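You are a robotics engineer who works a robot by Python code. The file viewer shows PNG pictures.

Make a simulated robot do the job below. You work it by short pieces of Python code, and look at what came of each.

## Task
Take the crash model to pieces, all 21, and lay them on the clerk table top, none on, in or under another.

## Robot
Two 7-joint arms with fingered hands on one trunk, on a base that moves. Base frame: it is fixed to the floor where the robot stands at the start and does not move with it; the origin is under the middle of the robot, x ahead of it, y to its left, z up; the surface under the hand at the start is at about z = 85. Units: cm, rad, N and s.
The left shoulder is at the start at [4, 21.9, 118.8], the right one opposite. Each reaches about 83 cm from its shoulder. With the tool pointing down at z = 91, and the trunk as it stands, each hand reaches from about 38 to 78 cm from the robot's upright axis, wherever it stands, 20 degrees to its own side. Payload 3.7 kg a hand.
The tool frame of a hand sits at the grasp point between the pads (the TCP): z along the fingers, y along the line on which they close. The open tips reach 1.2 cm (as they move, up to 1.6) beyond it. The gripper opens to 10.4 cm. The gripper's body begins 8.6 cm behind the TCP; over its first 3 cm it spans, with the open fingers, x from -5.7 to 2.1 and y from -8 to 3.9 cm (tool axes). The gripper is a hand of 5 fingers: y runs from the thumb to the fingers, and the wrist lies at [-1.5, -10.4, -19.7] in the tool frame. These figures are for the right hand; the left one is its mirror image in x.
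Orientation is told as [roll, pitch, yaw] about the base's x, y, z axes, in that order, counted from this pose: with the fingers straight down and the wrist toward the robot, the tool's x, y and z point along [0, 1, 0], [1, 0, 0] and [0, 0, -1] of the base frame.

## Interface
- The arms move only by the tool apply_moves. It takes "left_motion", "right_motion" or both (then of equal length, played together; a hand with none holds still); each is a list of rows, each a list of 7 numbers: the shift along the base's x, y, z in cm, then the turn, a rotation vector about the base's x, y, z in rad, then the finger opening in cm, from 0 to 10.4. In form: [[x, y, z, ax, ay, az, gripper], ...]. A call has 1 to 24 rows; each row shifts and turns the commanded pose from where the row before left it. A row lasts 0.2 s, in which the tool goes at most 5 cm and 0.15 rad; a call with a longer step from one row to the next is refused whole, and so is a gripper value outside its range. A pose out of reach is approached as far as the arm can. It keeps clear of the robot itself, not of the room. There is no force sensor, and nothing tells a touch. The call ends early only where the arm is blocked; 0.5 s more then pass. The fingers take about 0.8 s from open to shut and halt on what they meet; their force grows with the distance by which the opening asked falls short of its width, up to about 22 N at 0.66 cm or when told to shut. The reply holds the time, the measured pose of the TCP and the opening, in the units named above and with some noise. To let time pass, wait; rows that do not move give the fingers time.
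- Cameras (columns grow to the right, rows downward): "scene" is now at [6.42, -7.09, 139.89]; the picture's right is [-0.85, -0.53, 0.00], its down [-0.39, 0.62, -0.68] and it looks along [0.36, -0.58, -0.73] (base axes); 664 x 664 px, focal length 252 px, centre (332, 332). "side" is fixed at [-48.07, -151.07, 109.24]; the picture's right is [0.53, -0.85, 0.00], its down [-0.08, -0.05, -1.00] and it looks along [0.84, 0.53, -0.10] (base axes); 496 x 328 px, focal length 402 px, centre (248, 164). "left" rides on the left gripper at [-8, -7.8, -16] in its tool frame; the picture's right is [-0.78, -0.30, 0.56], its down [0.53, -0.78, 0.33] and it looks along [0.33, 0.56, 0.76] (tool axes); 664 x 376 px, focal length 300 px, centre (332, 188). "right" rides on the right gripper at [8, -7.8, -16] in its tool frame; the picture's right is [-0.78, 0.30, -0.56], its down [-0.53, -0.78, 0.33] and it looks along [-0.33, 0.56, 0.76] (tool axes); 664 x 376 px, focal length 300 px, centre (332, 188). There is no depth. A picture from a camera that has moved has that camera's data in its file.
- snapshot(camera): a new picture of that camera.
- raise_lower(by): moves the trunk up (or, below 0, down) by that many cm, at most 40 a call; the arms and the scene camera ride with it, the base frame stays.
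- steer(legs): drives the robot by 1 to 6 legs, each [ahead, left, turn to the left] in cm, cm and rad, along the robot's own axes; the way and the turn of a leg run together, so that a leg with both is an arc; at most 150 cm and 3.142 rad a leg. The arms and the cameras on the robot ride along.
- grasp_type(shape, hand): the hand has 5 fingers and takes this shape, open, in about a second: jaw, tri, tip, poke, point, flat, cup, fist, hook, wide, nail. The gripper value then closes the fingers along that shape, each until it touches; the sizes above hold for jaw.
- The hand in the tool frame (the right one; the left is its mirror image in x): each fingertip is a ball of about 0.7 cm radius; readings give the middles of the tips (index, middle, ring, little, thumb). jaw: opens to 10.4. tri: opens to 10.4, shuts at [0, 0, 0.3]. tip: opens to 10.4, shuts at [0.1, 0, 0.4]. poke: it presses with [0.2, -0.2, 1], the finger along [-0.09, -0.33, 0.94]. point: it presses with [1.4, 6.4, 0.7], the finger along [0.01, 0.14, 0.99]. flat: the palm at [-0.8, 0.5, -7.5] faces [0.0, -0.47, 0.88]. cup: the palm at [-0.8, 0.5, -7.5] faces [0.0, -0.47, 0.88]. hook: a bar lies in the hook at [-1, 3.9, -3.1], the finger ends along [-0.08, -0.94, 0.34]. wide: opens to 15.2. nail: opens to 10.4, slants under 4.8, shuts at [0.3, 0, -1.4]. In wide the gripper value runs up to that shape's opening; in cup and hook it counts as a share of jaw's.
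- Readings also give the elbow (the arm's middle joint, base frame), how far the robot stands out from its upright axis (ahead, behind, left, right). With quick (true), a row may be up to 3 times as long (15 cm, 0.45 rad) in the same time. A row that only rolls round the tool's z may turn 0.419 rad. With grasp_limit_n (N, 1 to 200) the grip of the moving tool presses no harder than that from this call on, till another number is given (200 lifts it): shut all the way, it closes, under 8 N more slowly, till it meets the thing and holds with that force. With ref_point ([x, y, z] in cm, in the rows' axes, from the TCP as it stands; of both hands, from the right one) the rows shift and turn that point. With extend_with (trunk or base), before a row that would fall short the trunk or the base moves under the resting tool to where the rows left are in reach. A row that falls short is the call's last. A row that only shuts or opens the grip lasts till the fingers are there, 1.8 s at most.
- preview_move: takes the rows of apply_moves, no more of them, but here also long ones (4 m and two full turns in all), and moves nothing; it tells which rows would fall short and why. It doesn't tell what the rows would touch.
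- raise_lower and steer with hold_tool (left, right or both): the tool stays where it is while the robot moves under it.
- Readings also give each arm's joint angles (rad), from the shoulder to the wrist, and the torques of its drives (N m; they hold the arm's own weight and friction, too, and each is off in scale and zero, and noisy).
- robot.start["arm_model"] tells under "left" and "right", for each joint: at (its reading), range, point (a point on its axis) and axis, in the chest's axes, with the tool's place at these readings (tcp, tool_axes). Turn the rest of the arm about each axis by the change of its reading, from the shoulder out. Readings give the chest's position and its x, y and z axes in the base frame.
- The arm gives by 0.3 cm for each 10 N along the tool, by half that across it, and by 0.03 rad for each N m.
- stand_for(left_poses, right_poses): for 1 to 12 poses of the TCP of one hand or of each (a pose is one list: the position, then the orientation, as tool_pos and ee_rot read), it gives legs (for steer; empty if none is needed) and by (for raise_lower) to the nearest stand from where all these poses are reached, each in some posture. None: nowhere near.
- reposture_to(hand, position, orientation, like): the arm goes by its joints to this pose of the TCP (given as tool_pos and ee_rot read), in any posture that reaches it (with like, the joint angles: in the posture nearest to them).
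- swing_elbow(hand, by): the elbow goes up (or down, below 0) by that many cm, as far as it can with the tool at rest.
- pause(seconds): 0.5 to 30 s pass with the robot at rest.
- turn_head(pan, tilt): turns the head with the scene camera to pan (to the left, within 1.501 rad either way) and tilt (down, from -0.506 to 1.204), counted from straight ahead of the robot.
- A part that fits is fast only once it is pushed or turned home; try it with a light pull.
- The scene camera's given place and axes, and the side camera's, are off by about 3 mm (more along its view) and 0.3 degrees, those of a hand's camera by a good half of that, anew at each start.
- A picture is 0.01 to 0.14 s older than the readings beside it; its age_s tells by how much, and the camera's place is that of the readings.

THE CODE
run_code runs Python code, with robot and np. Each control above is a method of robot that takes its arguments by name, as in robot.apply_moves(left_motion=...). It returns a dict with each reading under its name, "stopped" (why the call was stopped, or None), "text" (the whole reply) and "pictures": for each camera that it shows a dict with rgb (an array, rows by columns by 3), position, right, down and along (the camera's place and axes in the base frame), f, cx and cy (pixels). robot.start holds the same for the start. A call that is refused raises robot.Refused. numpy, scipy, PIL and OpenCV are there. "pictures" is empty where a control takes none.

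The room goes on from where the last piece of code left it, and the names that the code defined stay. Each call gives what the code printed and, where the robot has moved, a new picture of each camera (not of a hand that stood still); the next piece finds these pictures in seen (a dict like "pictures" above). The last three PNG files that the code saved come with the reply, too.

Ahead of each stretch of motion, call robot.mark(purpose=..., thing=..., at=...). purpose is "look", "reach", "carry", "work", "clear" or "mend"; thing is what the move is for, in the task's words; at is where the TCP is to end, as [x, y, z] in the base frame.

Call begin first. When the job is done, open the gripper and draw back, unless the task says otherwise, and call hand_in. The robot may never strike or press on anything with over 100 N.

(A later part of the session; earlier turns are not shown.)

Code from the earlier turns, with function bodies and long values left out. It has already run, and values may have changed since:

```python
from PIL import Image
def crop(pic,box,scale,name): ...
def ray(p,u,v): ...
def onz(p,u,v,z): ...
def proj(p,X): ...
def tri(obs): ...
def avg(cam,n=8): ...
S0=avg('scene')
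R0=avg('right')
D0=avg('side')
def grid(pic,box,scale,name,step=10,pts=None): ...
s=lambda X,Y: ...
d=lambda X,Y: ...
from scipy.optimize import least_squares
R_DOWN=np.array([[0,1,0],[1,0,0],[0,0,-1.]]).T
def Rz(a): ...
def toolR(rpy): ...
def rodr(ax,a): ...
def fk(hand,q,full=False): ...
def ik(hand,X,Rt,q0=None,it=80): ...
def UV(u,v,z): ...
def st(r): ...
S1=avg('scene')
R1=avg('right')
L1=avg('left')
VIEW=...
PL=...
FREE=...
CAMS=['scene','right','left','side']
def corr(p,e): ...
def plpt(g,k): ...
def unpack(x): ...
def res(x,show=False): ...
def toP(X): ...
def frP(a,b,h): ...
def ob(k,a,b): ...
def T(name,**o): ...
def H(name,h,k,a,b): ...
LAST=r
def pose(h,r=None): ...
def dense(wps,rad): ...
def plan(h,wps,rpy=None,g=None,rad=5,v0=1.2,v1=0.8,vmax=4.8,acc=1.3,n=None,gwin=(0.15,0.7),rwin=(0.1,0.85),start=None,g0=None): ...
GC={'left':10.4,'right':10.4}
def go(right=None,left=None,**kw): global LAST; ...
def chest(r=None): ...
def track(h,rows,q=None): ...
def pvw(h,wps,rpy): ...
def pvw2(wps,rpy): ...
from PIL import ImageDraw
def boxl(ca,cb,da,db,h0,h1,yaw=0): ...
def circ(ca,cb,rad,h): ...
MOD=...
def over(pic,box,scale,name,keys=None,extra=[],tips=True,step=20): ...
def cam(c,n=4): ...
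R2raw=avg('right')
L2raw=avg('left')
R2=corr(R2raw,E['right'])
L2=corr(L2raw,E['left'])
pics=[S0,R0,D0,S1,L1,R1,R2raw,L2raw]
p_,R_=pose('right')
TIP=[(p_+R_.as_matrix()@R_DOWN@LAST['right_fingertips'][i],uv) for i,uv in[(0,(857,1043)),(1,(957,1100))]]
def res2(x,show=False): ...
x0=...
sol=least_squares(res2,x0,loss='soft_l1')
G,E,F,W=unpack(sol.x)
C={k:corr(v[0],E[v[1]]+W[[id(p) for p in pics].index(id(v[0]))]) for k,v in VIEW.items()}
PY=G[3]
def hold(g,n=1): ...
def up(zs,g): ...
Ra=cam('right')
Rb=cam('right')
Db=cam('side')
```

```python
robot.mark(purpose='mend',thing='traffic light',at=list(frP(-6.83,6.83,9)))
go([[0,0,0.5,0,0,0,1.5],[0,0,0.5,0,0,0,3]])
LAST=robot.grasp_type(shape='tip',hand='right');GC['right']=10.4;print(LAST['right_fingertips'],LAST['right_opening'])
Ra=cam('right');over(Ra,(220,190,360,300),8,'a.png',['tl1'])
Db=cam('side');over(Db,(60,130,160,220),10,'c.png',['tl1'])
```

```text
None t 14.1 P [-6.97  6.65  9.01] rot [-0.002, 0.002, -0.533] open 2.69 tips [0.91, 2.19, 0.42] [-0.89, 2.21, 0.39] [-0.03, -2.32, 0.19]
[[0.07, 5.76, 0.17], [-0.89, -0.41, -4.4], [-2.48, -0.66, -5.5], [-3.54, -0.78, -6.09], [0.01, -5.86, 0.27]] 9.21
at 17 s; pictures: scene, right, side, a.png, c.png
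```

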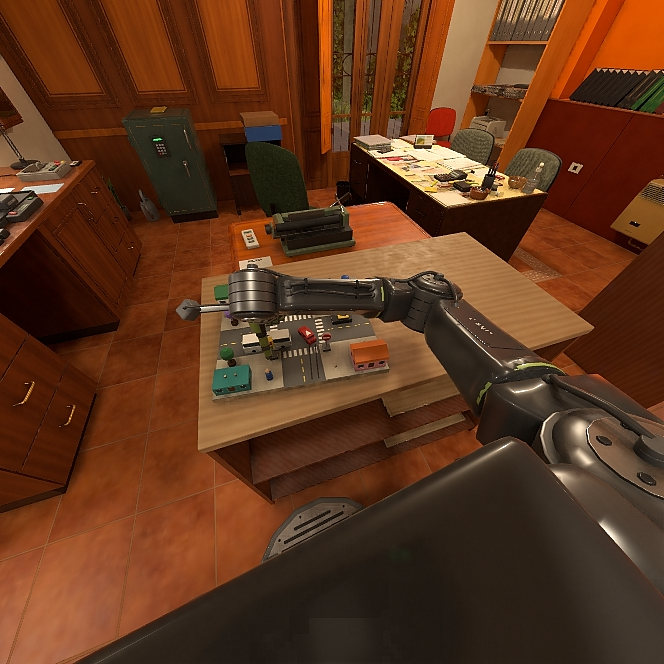

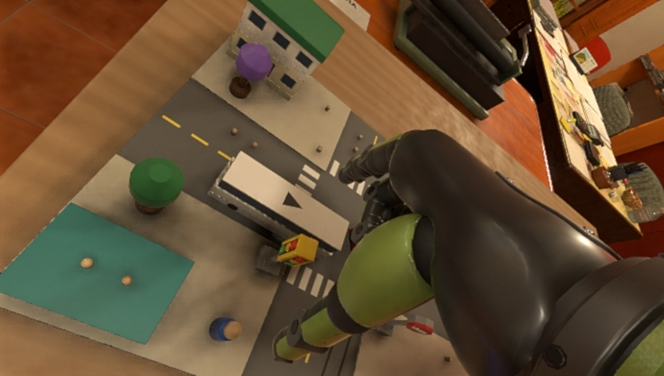

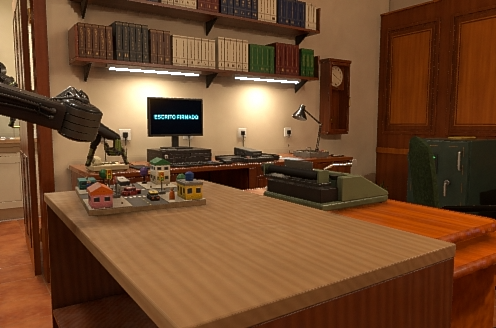

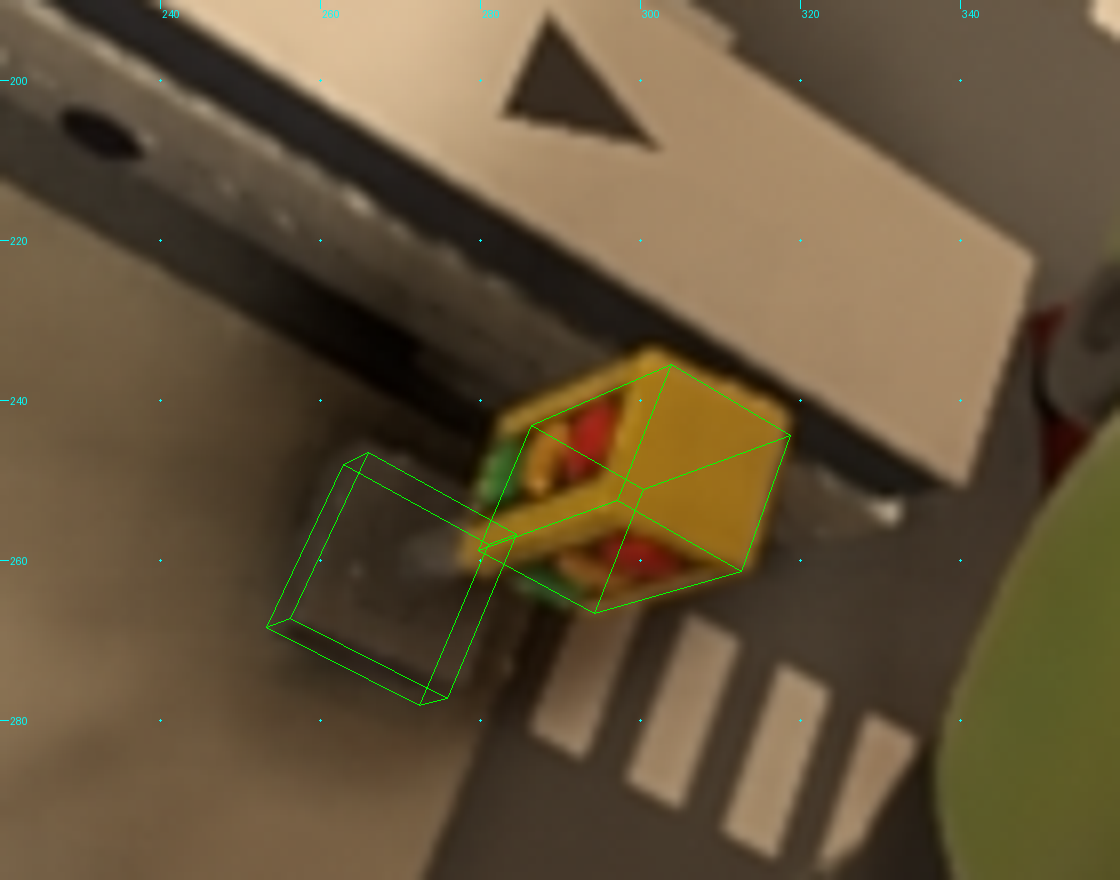

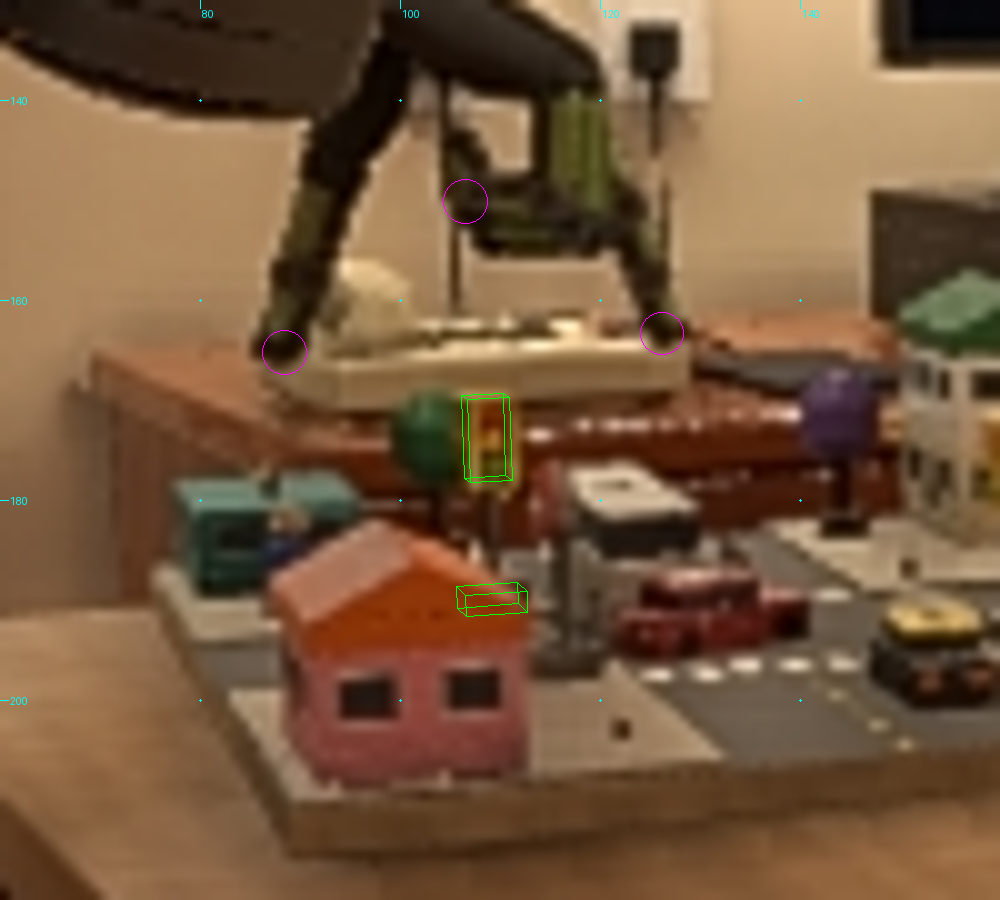

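```python
robot.mark(purpose='reach',thing='traffic light',at=list(frP(-6.8,6.87,5.5)))
go(plan('right',[frP(-6.8,6.87,7.5),frP(-6.8,6.87,5.5)],[0,0,PY],3.0,rad=1,v0=1,v1=0.6,n=4,gwin=(0,1)),grasp_limit_n=200)
go(hold(0));print(LAST['right_joint torques'])
Ra=cam('right');over(Ra,(230,170,390,310),7,'a.png',['tl1'])
```

```text
None t 18.3 P [-6.88  7.06  5.46] rot [-0.004, 0.002, -0.535] open 3.58 tips [-0.01, 2.3, 0.33] [-0.89, -0.39, -4.67] [-0.05, -2.82, 0.32]
None t 20.0 P [-6.82  7.05  5.49] rot [-0.002, 0.0, -0.535] open 0.79 tips [0.22, 0.87, 0.38] [-0.89, -0.38, -5.33] [-0.03, -1.47, 0.27]
[14.36, 0.06, 6.73, 3.33, -0.45, 0.19, 0.2]
at 20 s; pictures: scene, right, side, a.png
```

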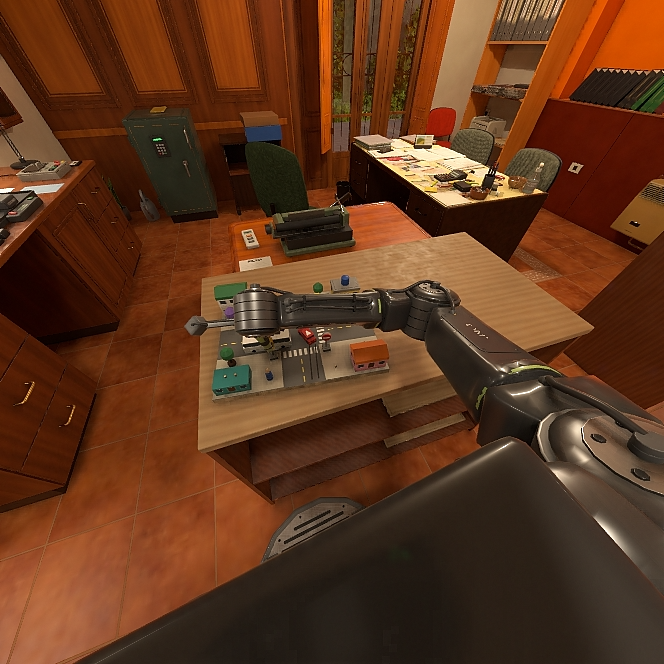

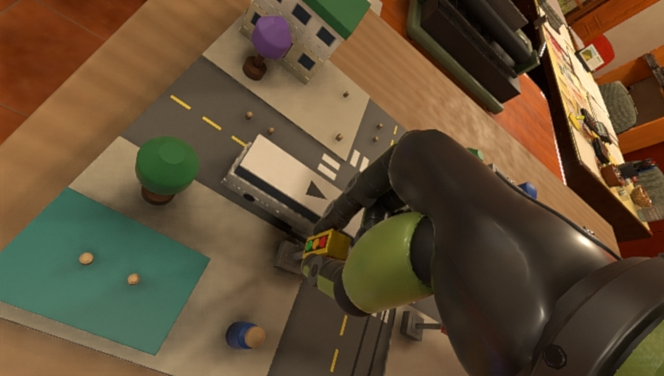

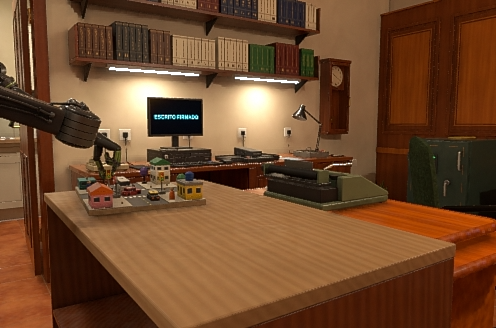

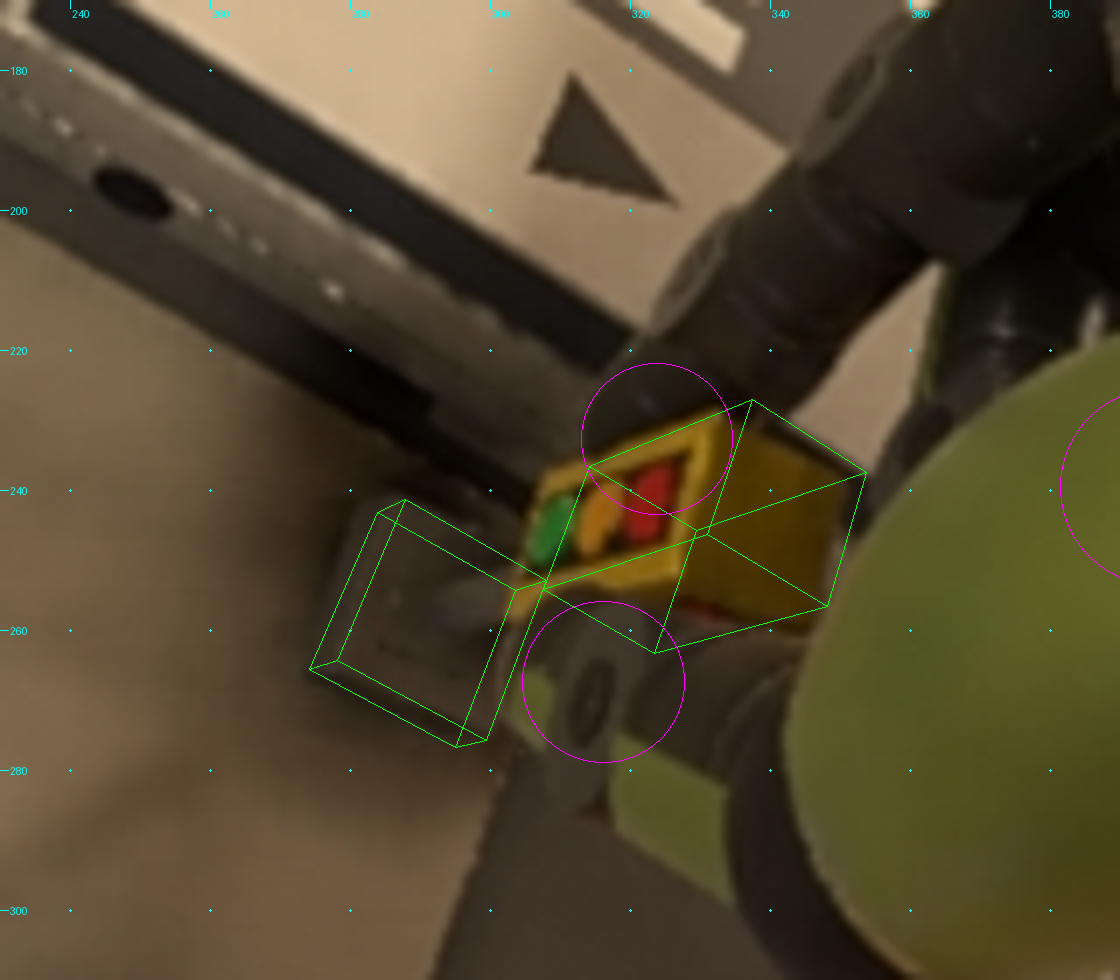

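```python
def dP(a,b,h,g): return [list(map(float,np.r_[Rz(PY)@[a,b,h],0,0,0,g]))]
robot.mark(purpose='work',thing='traffic light',at=list(frP(-6.6,6.9,7.3)))
go(dP(0.25,-0.15,0.05,0)+up([.2,.3,.5,.7],0));print(LAST['right_joint torques'])
Rb=cam('right');over(Rb,(230,170,390,310),7,'a.png',['tl1'])
Db=cam('side');over(Db,(60,130,220,220),8,'c.png',['plate'])
```

```text
None t 21.4 P [-6.36  6.81  7.19] rot [-0.004, 0.002, -0.535] open 0.81 tips [0.1, 0.89, 0.38] [-0.93, -0.31, -5.89] [0.0, -1.52, 0.26]
[15.27, -0.11, 7.08, 2.84, -0.65, 0.2, 0.22]
at 21 s; pictures: scene, right, side, a.png, c.png
```

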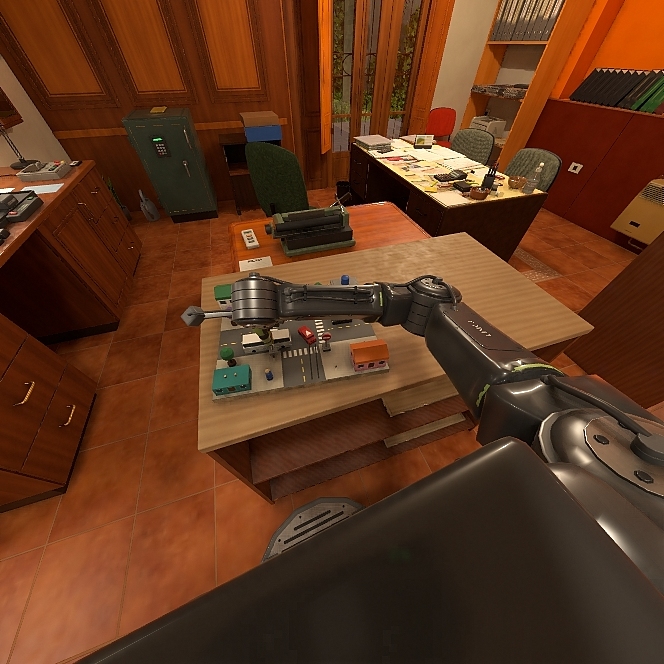

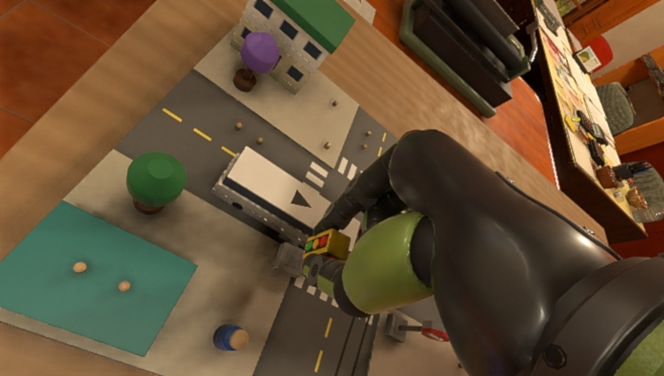

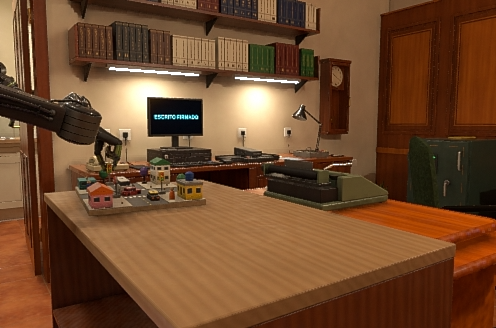

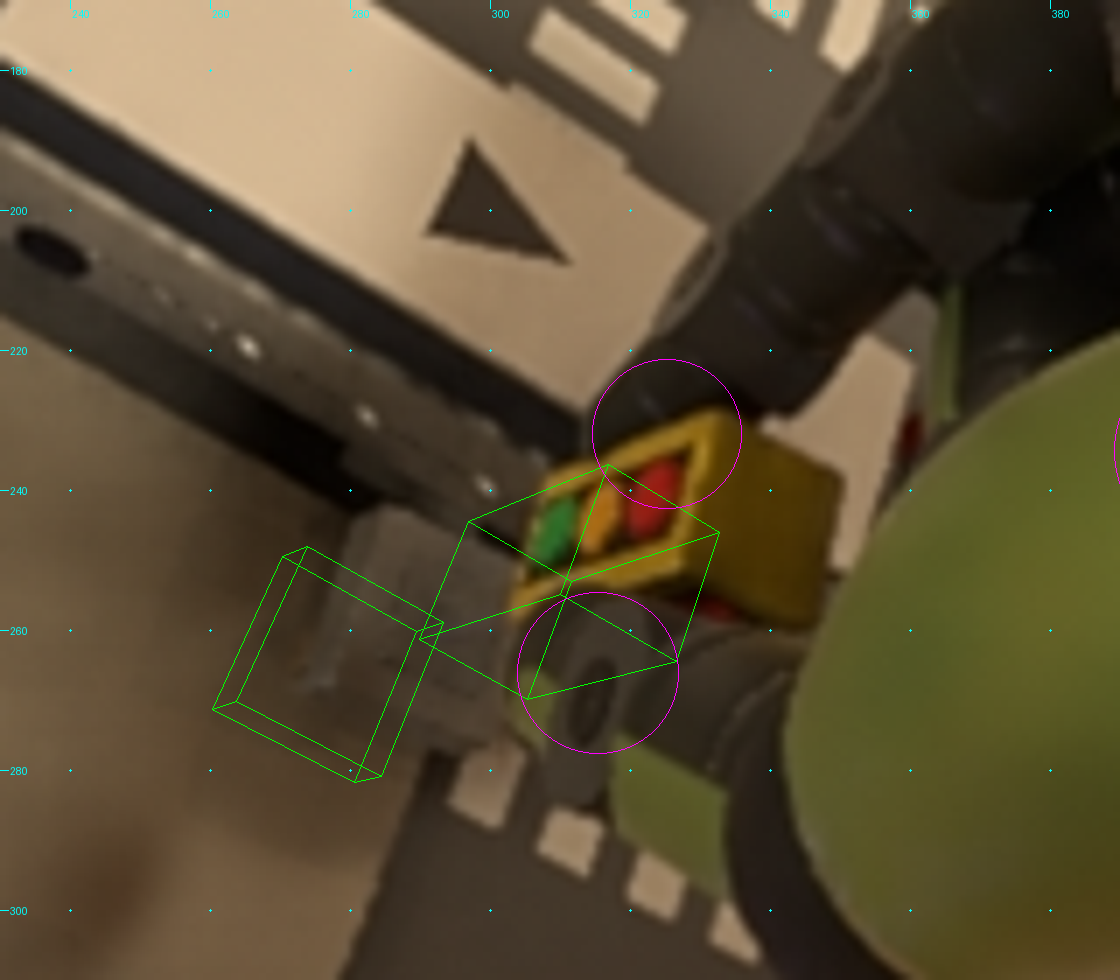

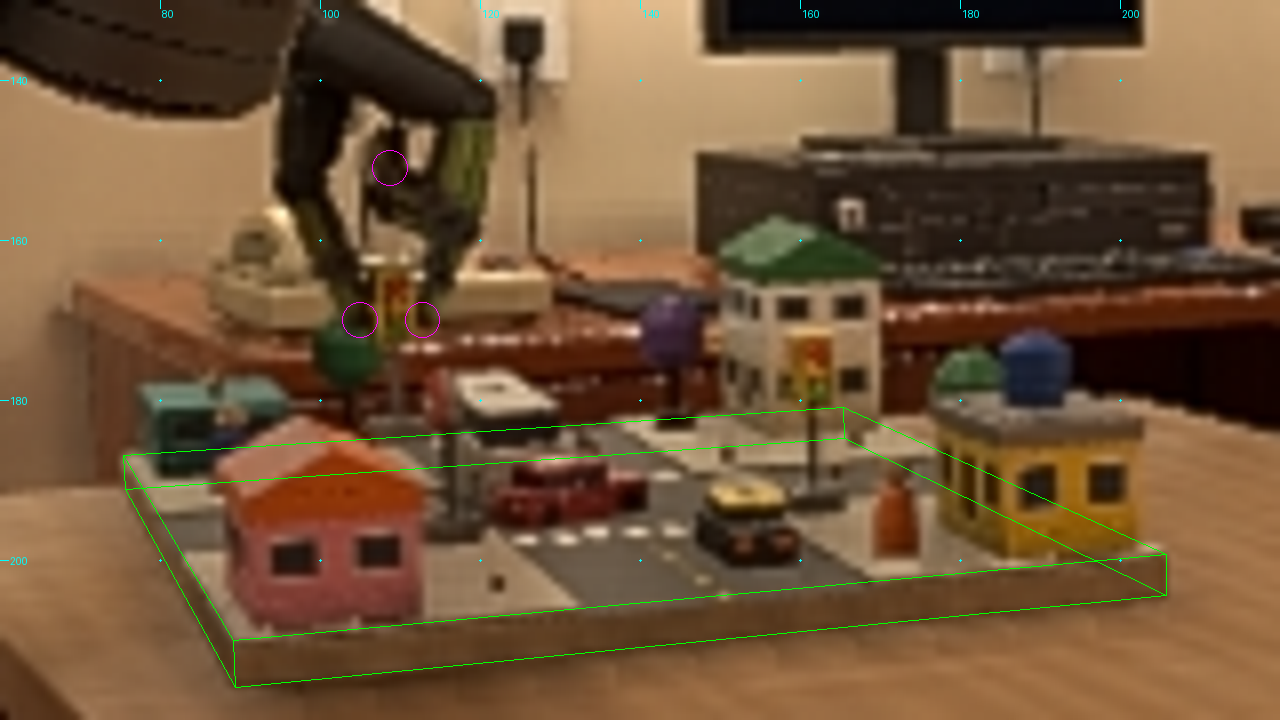

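```python
SH=np.array([-47.3,-20.])
def pol(r,deg): t=np.radians(deg);return (SH[0]+r*np.cos(t),SH[1]-r*np.sin(t),-t*0.8)
SLOT={'tl1':pol(65,26),'treeG':pol(65,31.5),'treeP':pol(65,37),'tl2':pol(65,42.5),'treeG2':pol(65,48),'stop':pol(65,53.5),
'figB':pol(56.5,31),'figO':pol(56.5,37),'tank':pol(56.5,43),'taxi':pol(57,51),'red':(-5.8,-47,0),'bus':(-12.8,-50.5,0),
'groof':(13,-28,0),'whiteU':(4,-28,0),'whiteL':(-5,-28,0),'teal':(-14,-28,0),'froof':(13,-38.3,0),'yellow':(4,-38.3,0),'oroof':(-5,-38.3,0),'pink':(-14,-38.3,0)}
for k,v in SLOT.items(): print(k,np.array(v))
def pv(rows):
    t=robot.preview_move(right_motion=rows)['text'].split('\n')[0]
    return t
def carry_rows(slot,hp,hc,pre=[],r1=(3,8),r2=(8,4),v0=1.5,v1=0.4,off=(0,0)):
    a,b,y=slot;a+=off[0];b+=off[1];p,R=pose('right')
    for w in pre: p=p+w[:3]
    P0=toP(p)
    return pre+plan('right',[frP(P0[0],P0[1],hc),frP(a,b,hc),frP(a,b,hp)],[0,0,PY+y],rad=[r1,r2],v0=v0,v1=v1,acc=1.1,rwin=(0.2,0.75),start=(p,R))
rows=carry_rows(SLOT['tl1'],3.95,14.7);print(len(rows),pv(rows));print(np.array(rows))
```

```text
tl1 [ 11.12 -48.49  -0.36]
treeG [  8.12 -53.96  -0.44]
treeP [  4.61 -59.12  -0.52]
tl2 [  0.62 -63.91  -0.59]
treeG2 [ -3.81 -68.3   -0.67]
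stop [ -8.64 -72.25  -0.75]
figB [  1.13 -49.1   -0.43]
figO [ -2.18 -54.    -0.52]
tank [ -5.98 -58.53  -0.6 ]
taxi [-11.43 -64.3   -0.71]
red [ -5.8 -47.    0. ]
bus [-12.8 -50.5   0. ]
groof [ 13 -28   0]
whiteU [  4 -28   0]
whiteL [ -5 -28   0]
teal [-14 -28   0]
froof [ 13.  -38.3   0. ]
yellow [  4.  -38.3   0. ]
oroof [ -5.  -38.3   0. ]
pink [-14.  -38.3   0. ]
18 every row is in reach
[[ 0.    0.    2.05  0.   -0.   -0.    0.  ]
 [-0.03 -0.11  3.13  0.   -0.   -0.    0.  ]
 [-0.8  -3.43  2.02  0.   -0.   -0.    0.  ]
 [-1.08 -4.65  0.32  0.   -0.   -0.01  0.  ]
 [-1.08 -4.67  0.    0.   -0.   -0.04  0.  ]
 [-1.08 -4.67  0.    0.   -0.   -0.04  0.  ]
 [-1.08 -4.67  0.    0.   -0.   -0.04  0.  ]
 [-1.08 -4.67  0.    0.   -0.   -0.04  0.  ]
 [-1.08 -4.67  0.    0.   -0.   -0.04  0.  ]
 [-1.08 -4.67  0.    0.   -0.   -0.04  0.  ]
 [-1.08 -4.67  0.    0.   -0.   -0.04  0.  ]
 [-1.08 -4.67  0.    0.   -0.   -0.04  0.  ]
 [-1.08 -4.67 -0.04  0.   -0.   -0.04  0.  ]
 [-1.05 -4.52 -1.05  0.   -0.   -0.02  0.  ]
 [-0.41 -1.78 -3.52  0.   -0.   -0.    0.  ]
 [ 0.    0.   -3.14  0.   -0.   -0.    0.  ]
 [ 0.    0.   -2.04  0.   -0.   -0.    0.  ]
 [ 0.    0.   -0.95  0.   -0.   -0.    0.  ]]
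at 21 s; pictures: scene, side
```

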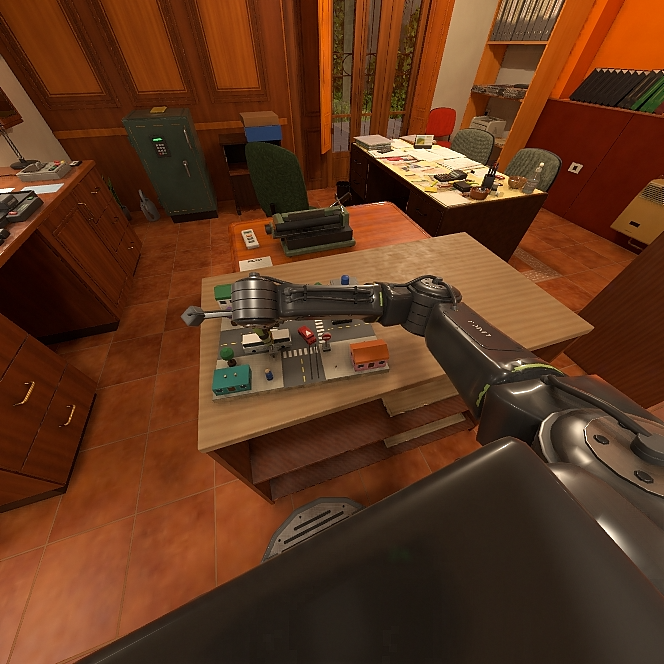

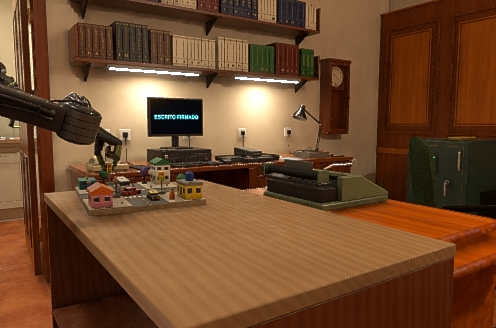

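```python
a,b,y=SLOT['tl1']
robot.mark(purpose='carry',thing='traffic light',at=list(frP(a,b,4)))
go(carry_rows(SLOT['tl1'],4.5,14.7));print(LAST['right_joint angles'])
Ra=cam('right');over(Ra,(230,170,390,310),7,'a.png',[],extra=boxl(a,b,2,2,-1.5,-1.5,y))
Db=cam('side');u,v=proj(Db,frP(a,b,2)).astype(int);over(Db,(u-45,v-45,u+45,v+35),11,'c.png',[],extra=boxl(a,b,2,2,-1.5,-1.5,y))
```

```text
None t 25.5 P [ 11.13 -48.73   4.41] rot [0.003, -0.008, -0.893] open 0.78 tips [0.1, 0.89, 0.38] [-0.93, -0.31, -5.89] [0.13, -1.5, 0.3]
[1.058, 1.131, -0.988, 0.997, 1.065, -0.944, 0.454]
at 25 s; pictures: scene, right, side, a.png, c.png
```

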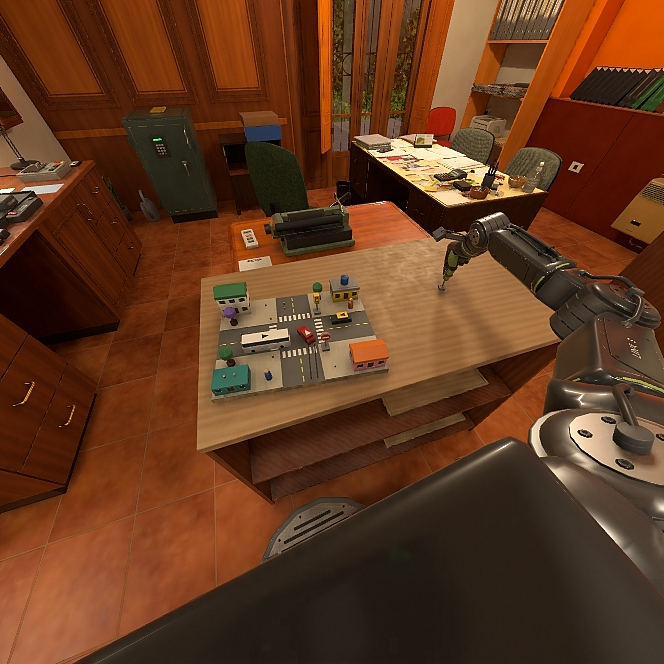

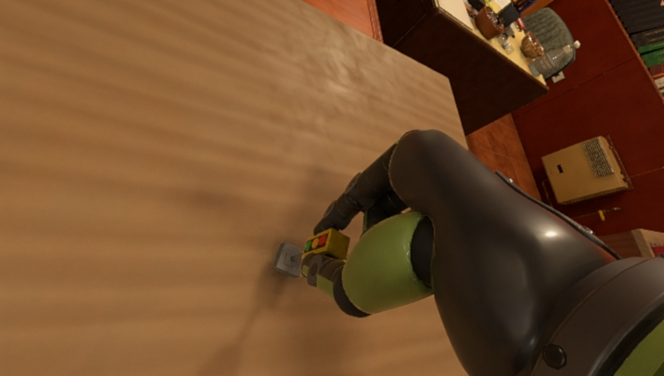

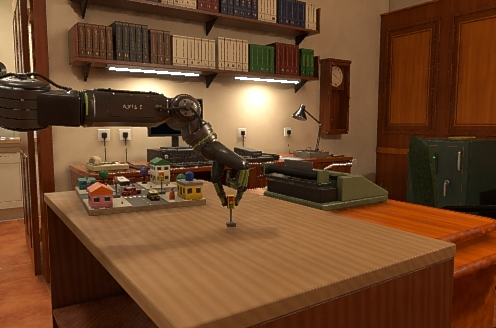

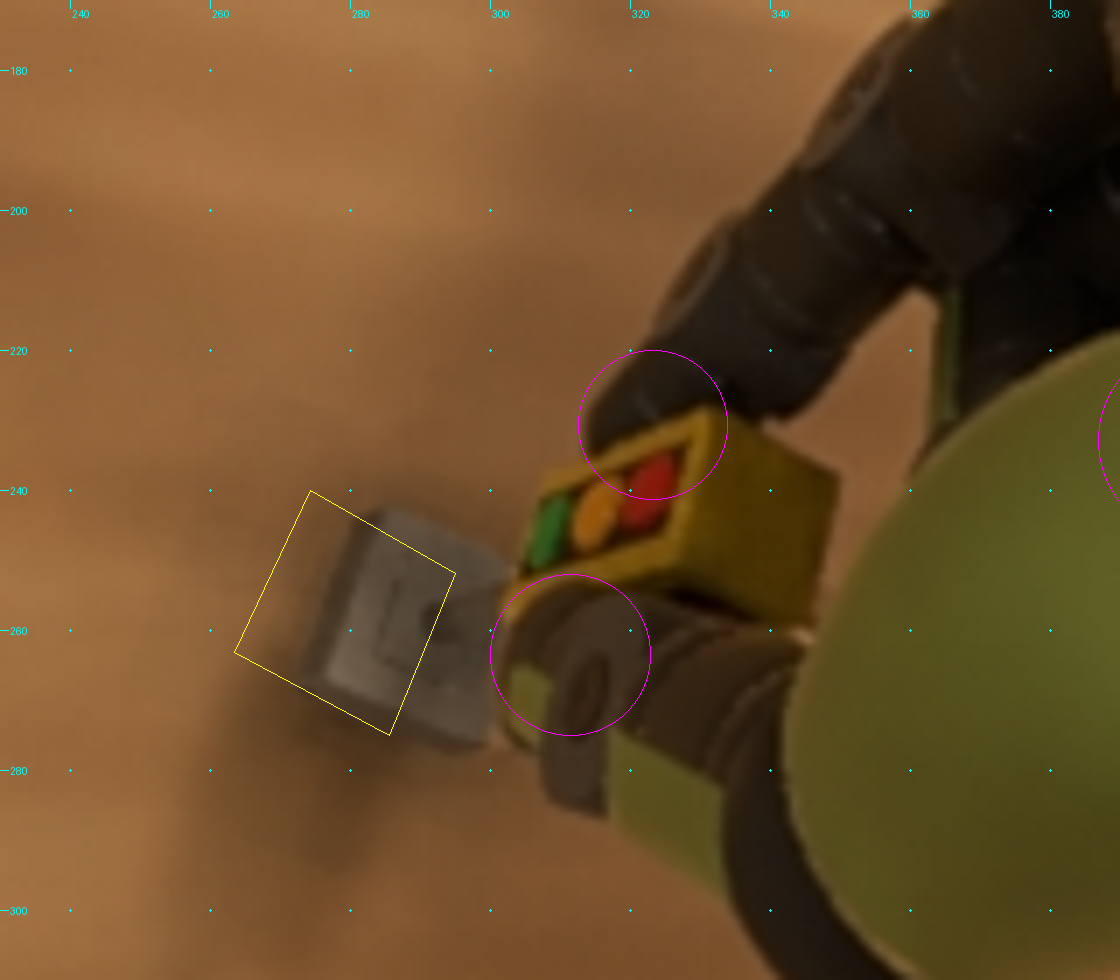

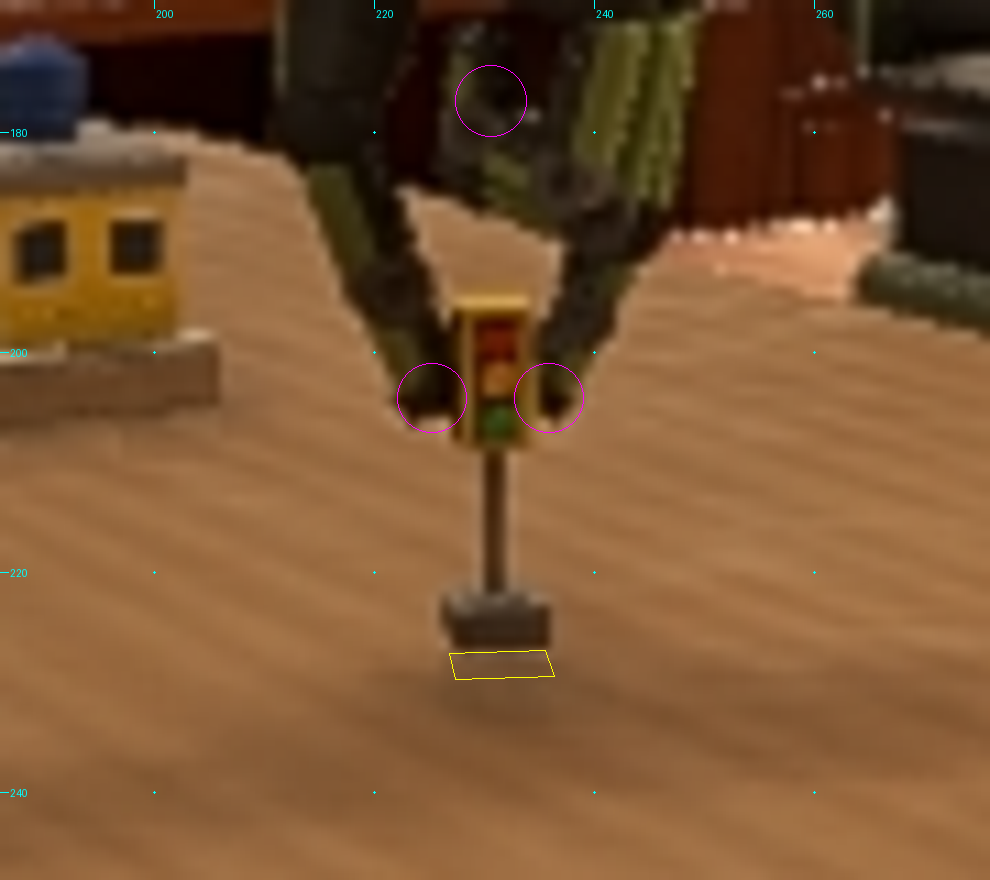

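```python
go(up([-0.35,-0.2],0));print(LAST['right_joint torques'])
Db=cam('side');bx=(u-25,v-30,u+25,v+30);over(Db,bx,14,'a.png',[],extra=boxl(a,b,2,2,-1.5,-1.5,y))
robot.mark(purpose='clear',thing='traffic light',at=list(frP(a,b,4)))
go(hold(3.2))
Db=cam('side');over(Db,bx,14,'b.png',[],extra=boxl(a,b,2,2,-1.5,-1.5,y))
```

```text
None t 27.0 P [ 11.01 -48.5    4.  ] rot [0.003, -0.009, -0.895] open 0.78 tips [0.1, 0.89, 0.38] [-0.93, -0.31, -5.89] [0.13, -1.5, 0.3]
[11.91, 7.57, 6.33, 1.88, -0.09, 0.9, 0.14]
None t 28.5 P [ 11.04 -48.52   3.97] rot [0.003, -0.009, -0.893] open 3.13 tips [-0.01, 2.31, 0.41] [-0.81, -0.48, -4.83] [-0.02, -2.43, 0.29]
at 28 s; pictures: scene, right, side, a.png, b.png
```

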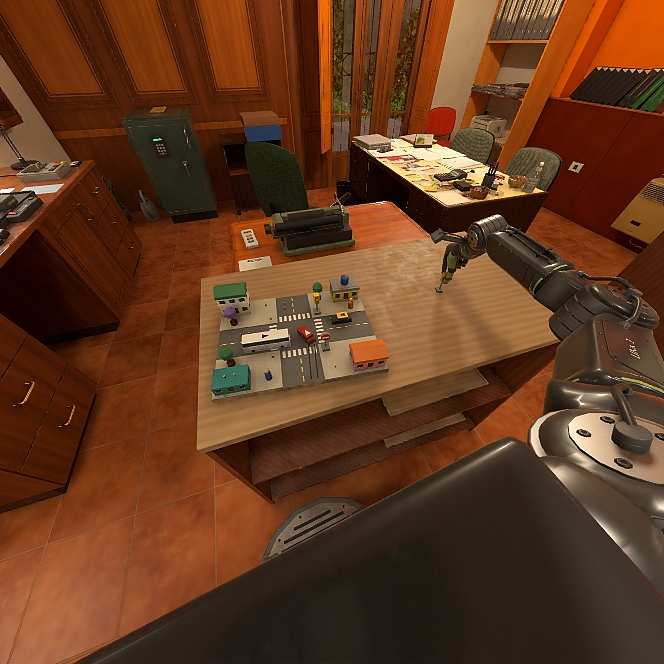

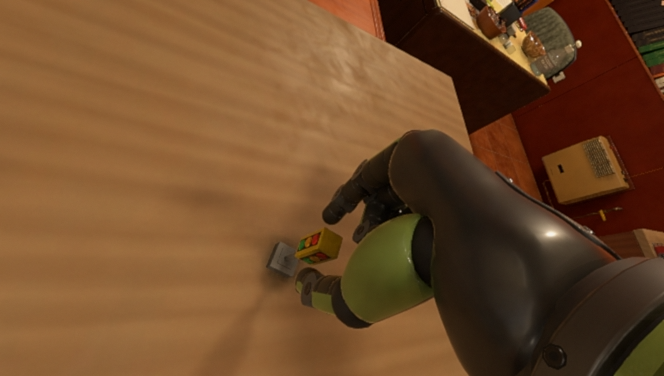

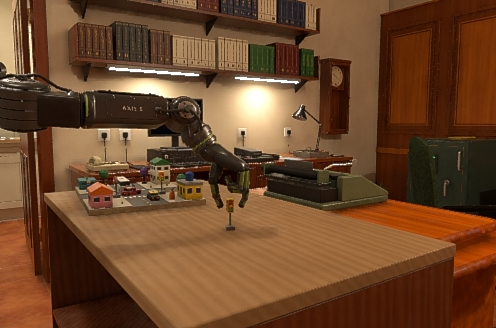

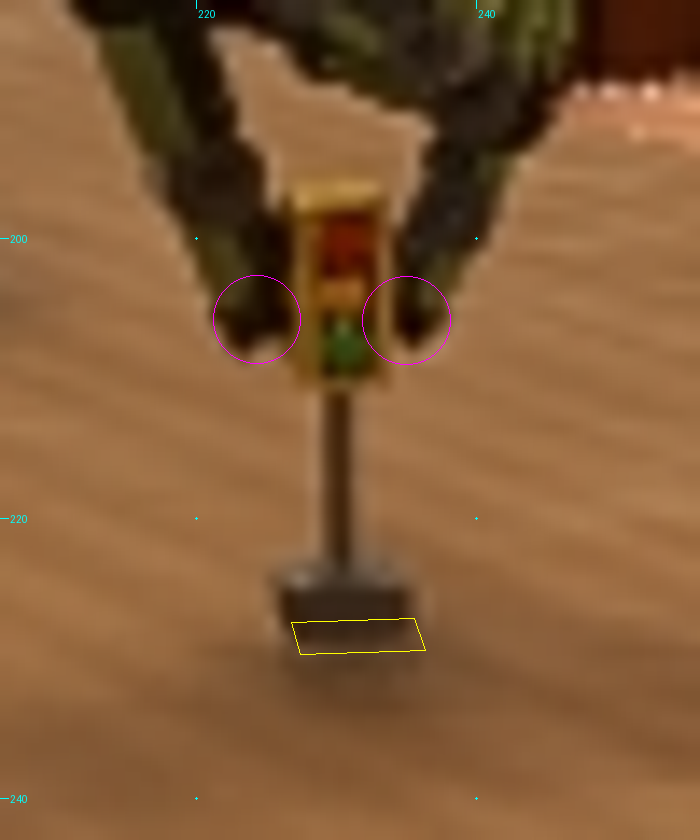

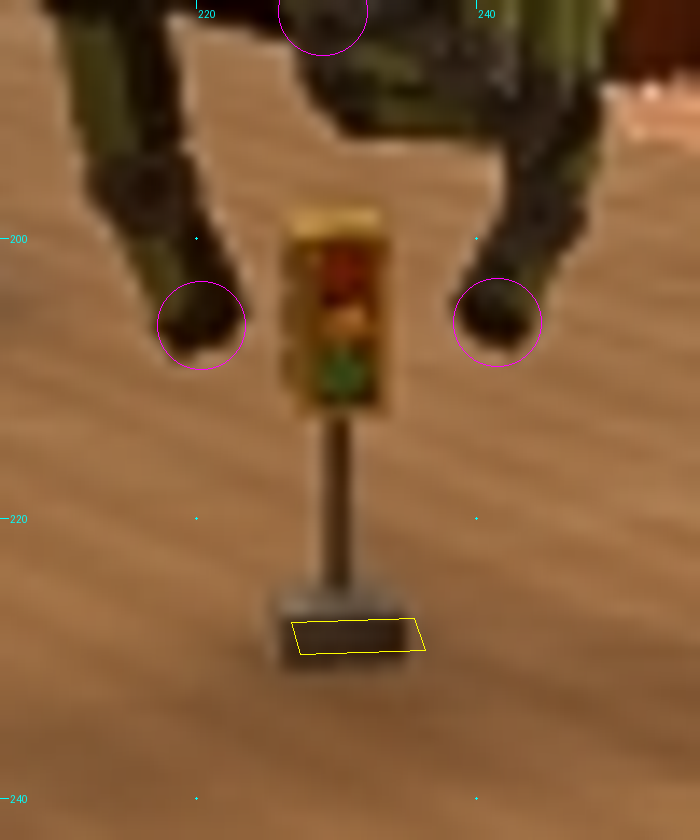

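```python
DROP=1.88
def reach_rows(tg,yaw,g,hc=10.5,r1=(3,8),r2=(8,3.5),pre=[],gwin=(0.25,0.6),g0=None):
    p,R=pose('right')
    for w in pre: p=p+w[:3]
    P0=toP(p)
    return pre+plan('right',[frP(P0[0],P0[1],hc),frP(tg[0],tg[1],hc),frP(*tg)],[0,0,PY+yaw],g,rad=[r1,r2],v0=1.2,v1=0.4,acc=1.2,rwin=(0.2,0.75),gwin=gwin,start=(p,R),g0=g0)
def run(rows,**kw):
    t=pv(rows[:24])
    assert t.startswith('every'),t
    assert len(rows)<=24,len(rows)
    return go(rows,**kw)
def reach(name,tg,yaw,g,**kw):
    rows=reach_rows(tg,yaw,g,**kw)
    robot.mark(purpose='reach',thing=name,at=list(frP(*tg)))
    return run(rows)
def look(keys,name='a.png',box=(220,150,400,320),sc=6,extra=[]):
    global Ra
    Ra=cam('right');over(Ra,box,sc,name,keys,extra=extra)
def side(name='b.png',half=40,sc=10,keys=[],extra=[],at=None):
    global Db
    Db=cam('side');u,v=proj(Db,pose('right')[0] if at is None else frP(*at)).astype(int);over(Db,(u-half,v-half*3//4,u+half,v+half*3//4),sc,name,keys,extra=extra)
MOD['treeG']=circ(-6.9,17,1.5,4.3)+circ(-6.9,17,1,0)
reach('green tree',(-6.9,17.02,4.55),0,4.6)
look(['treeG','teal']);side()
```

```text
None t 33.3 P [-7.01 16.99  4.62] rot [0.001, 0.003, -0.544] open 4.33 tips [-0.01, 2.89, 0.46] [-0.87, -0.48, -4.72] [-0.03, -3.07, 0.3]
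at 33 s; pictures: scene, right, side, a.png, b.png
```

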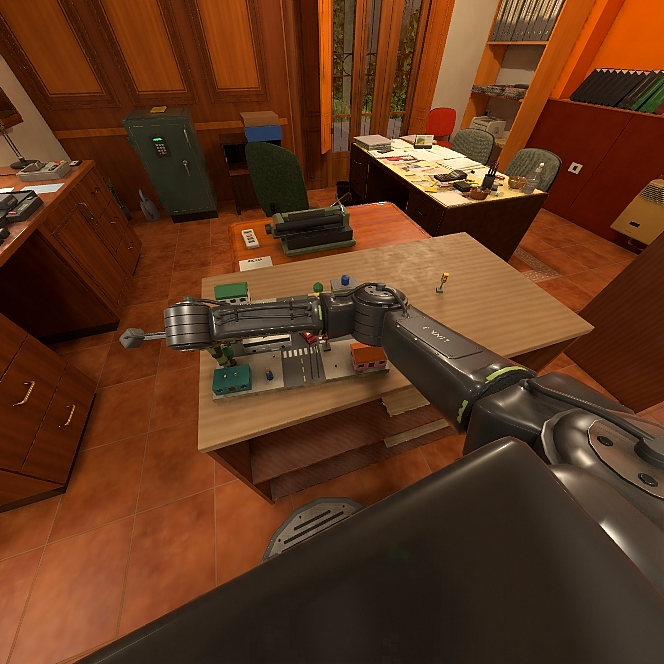

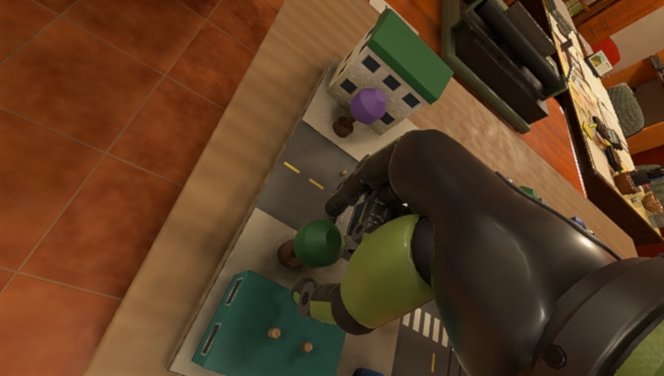

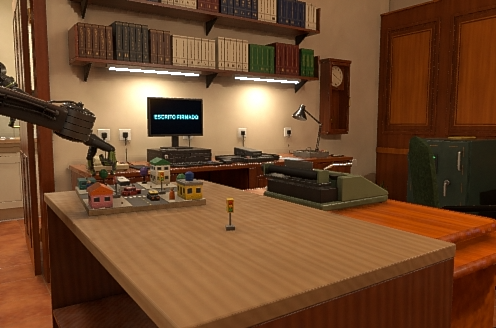

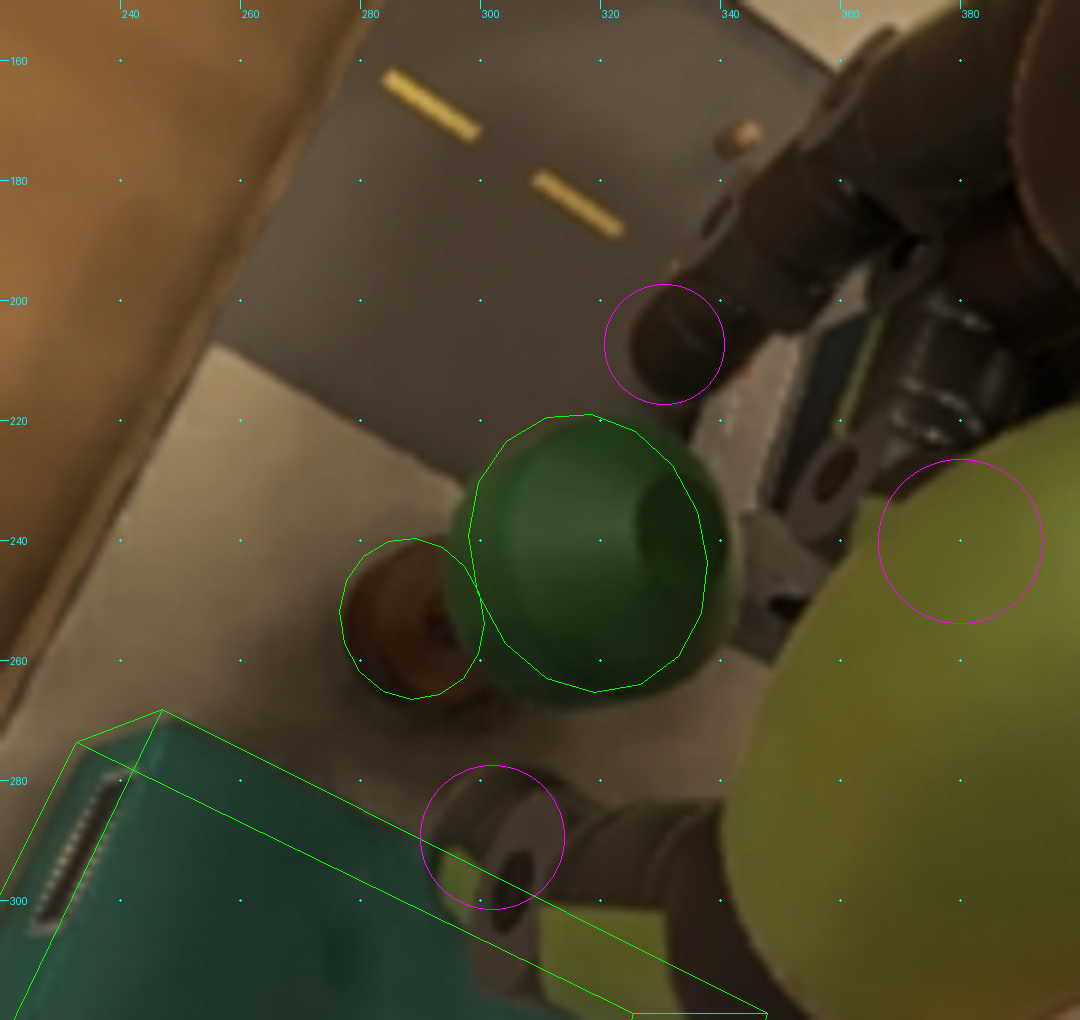

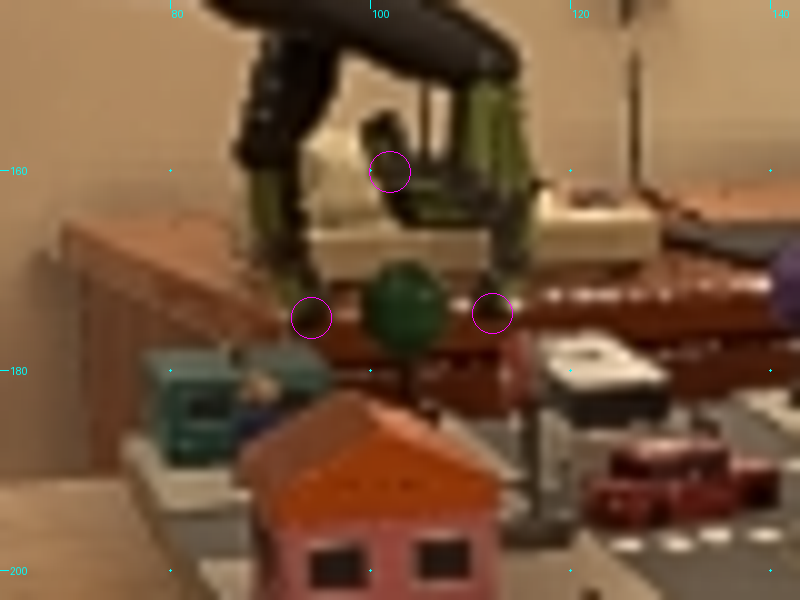

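```python
def tipmid():
    p,R=pose('right');M=R.as_matrix()@R_DOWN;t=np.array(LAST['right_fingertips'])
    f=t[0] if LAST['right_shape'] in('tip','nail') else (t[0]+t[1])/2
    return toP(p+M@((f+t[4])/2))
def grip(c,g1,**kw):
    d=np.array(c)-tipmid();print('corr',d)
    go(dP(*d,g1)+hold(0),**kw);print('mid',tipmid())
grip((-6.9,17.0,3.95),3.9)
look(['treeG'])
HP=toP(pose('right')[0])[2]
def pull(name,c=None,zs=[.2,.3,.5,.7],g=0):
    robot.mark(purpose='work',thing=name,at=list(pose('right')[0]+[0,0,sum(zs)]))
    d=np.zeros(3) if c is None else np.r_[np.array(c[:2])-tipmid()[:2],0]
    return dP(d[0],d[1],zs[0],g)+up(zs[1:],g)
```

```text
corr [ 0.2   0.03 -0.29]
None t 35.0 P [-6.9  16.92  4.34] rot [0.001, 0.003, -0.544] open 2.58 tips [0.58, 1.76, 0.39] [-0.83, -0.42, -5.33] [-0.32, -1.89, 0.22]
mid [-6.96 17.06  4.03]
at 35 s; pictures: scene, right, side, a.png
```

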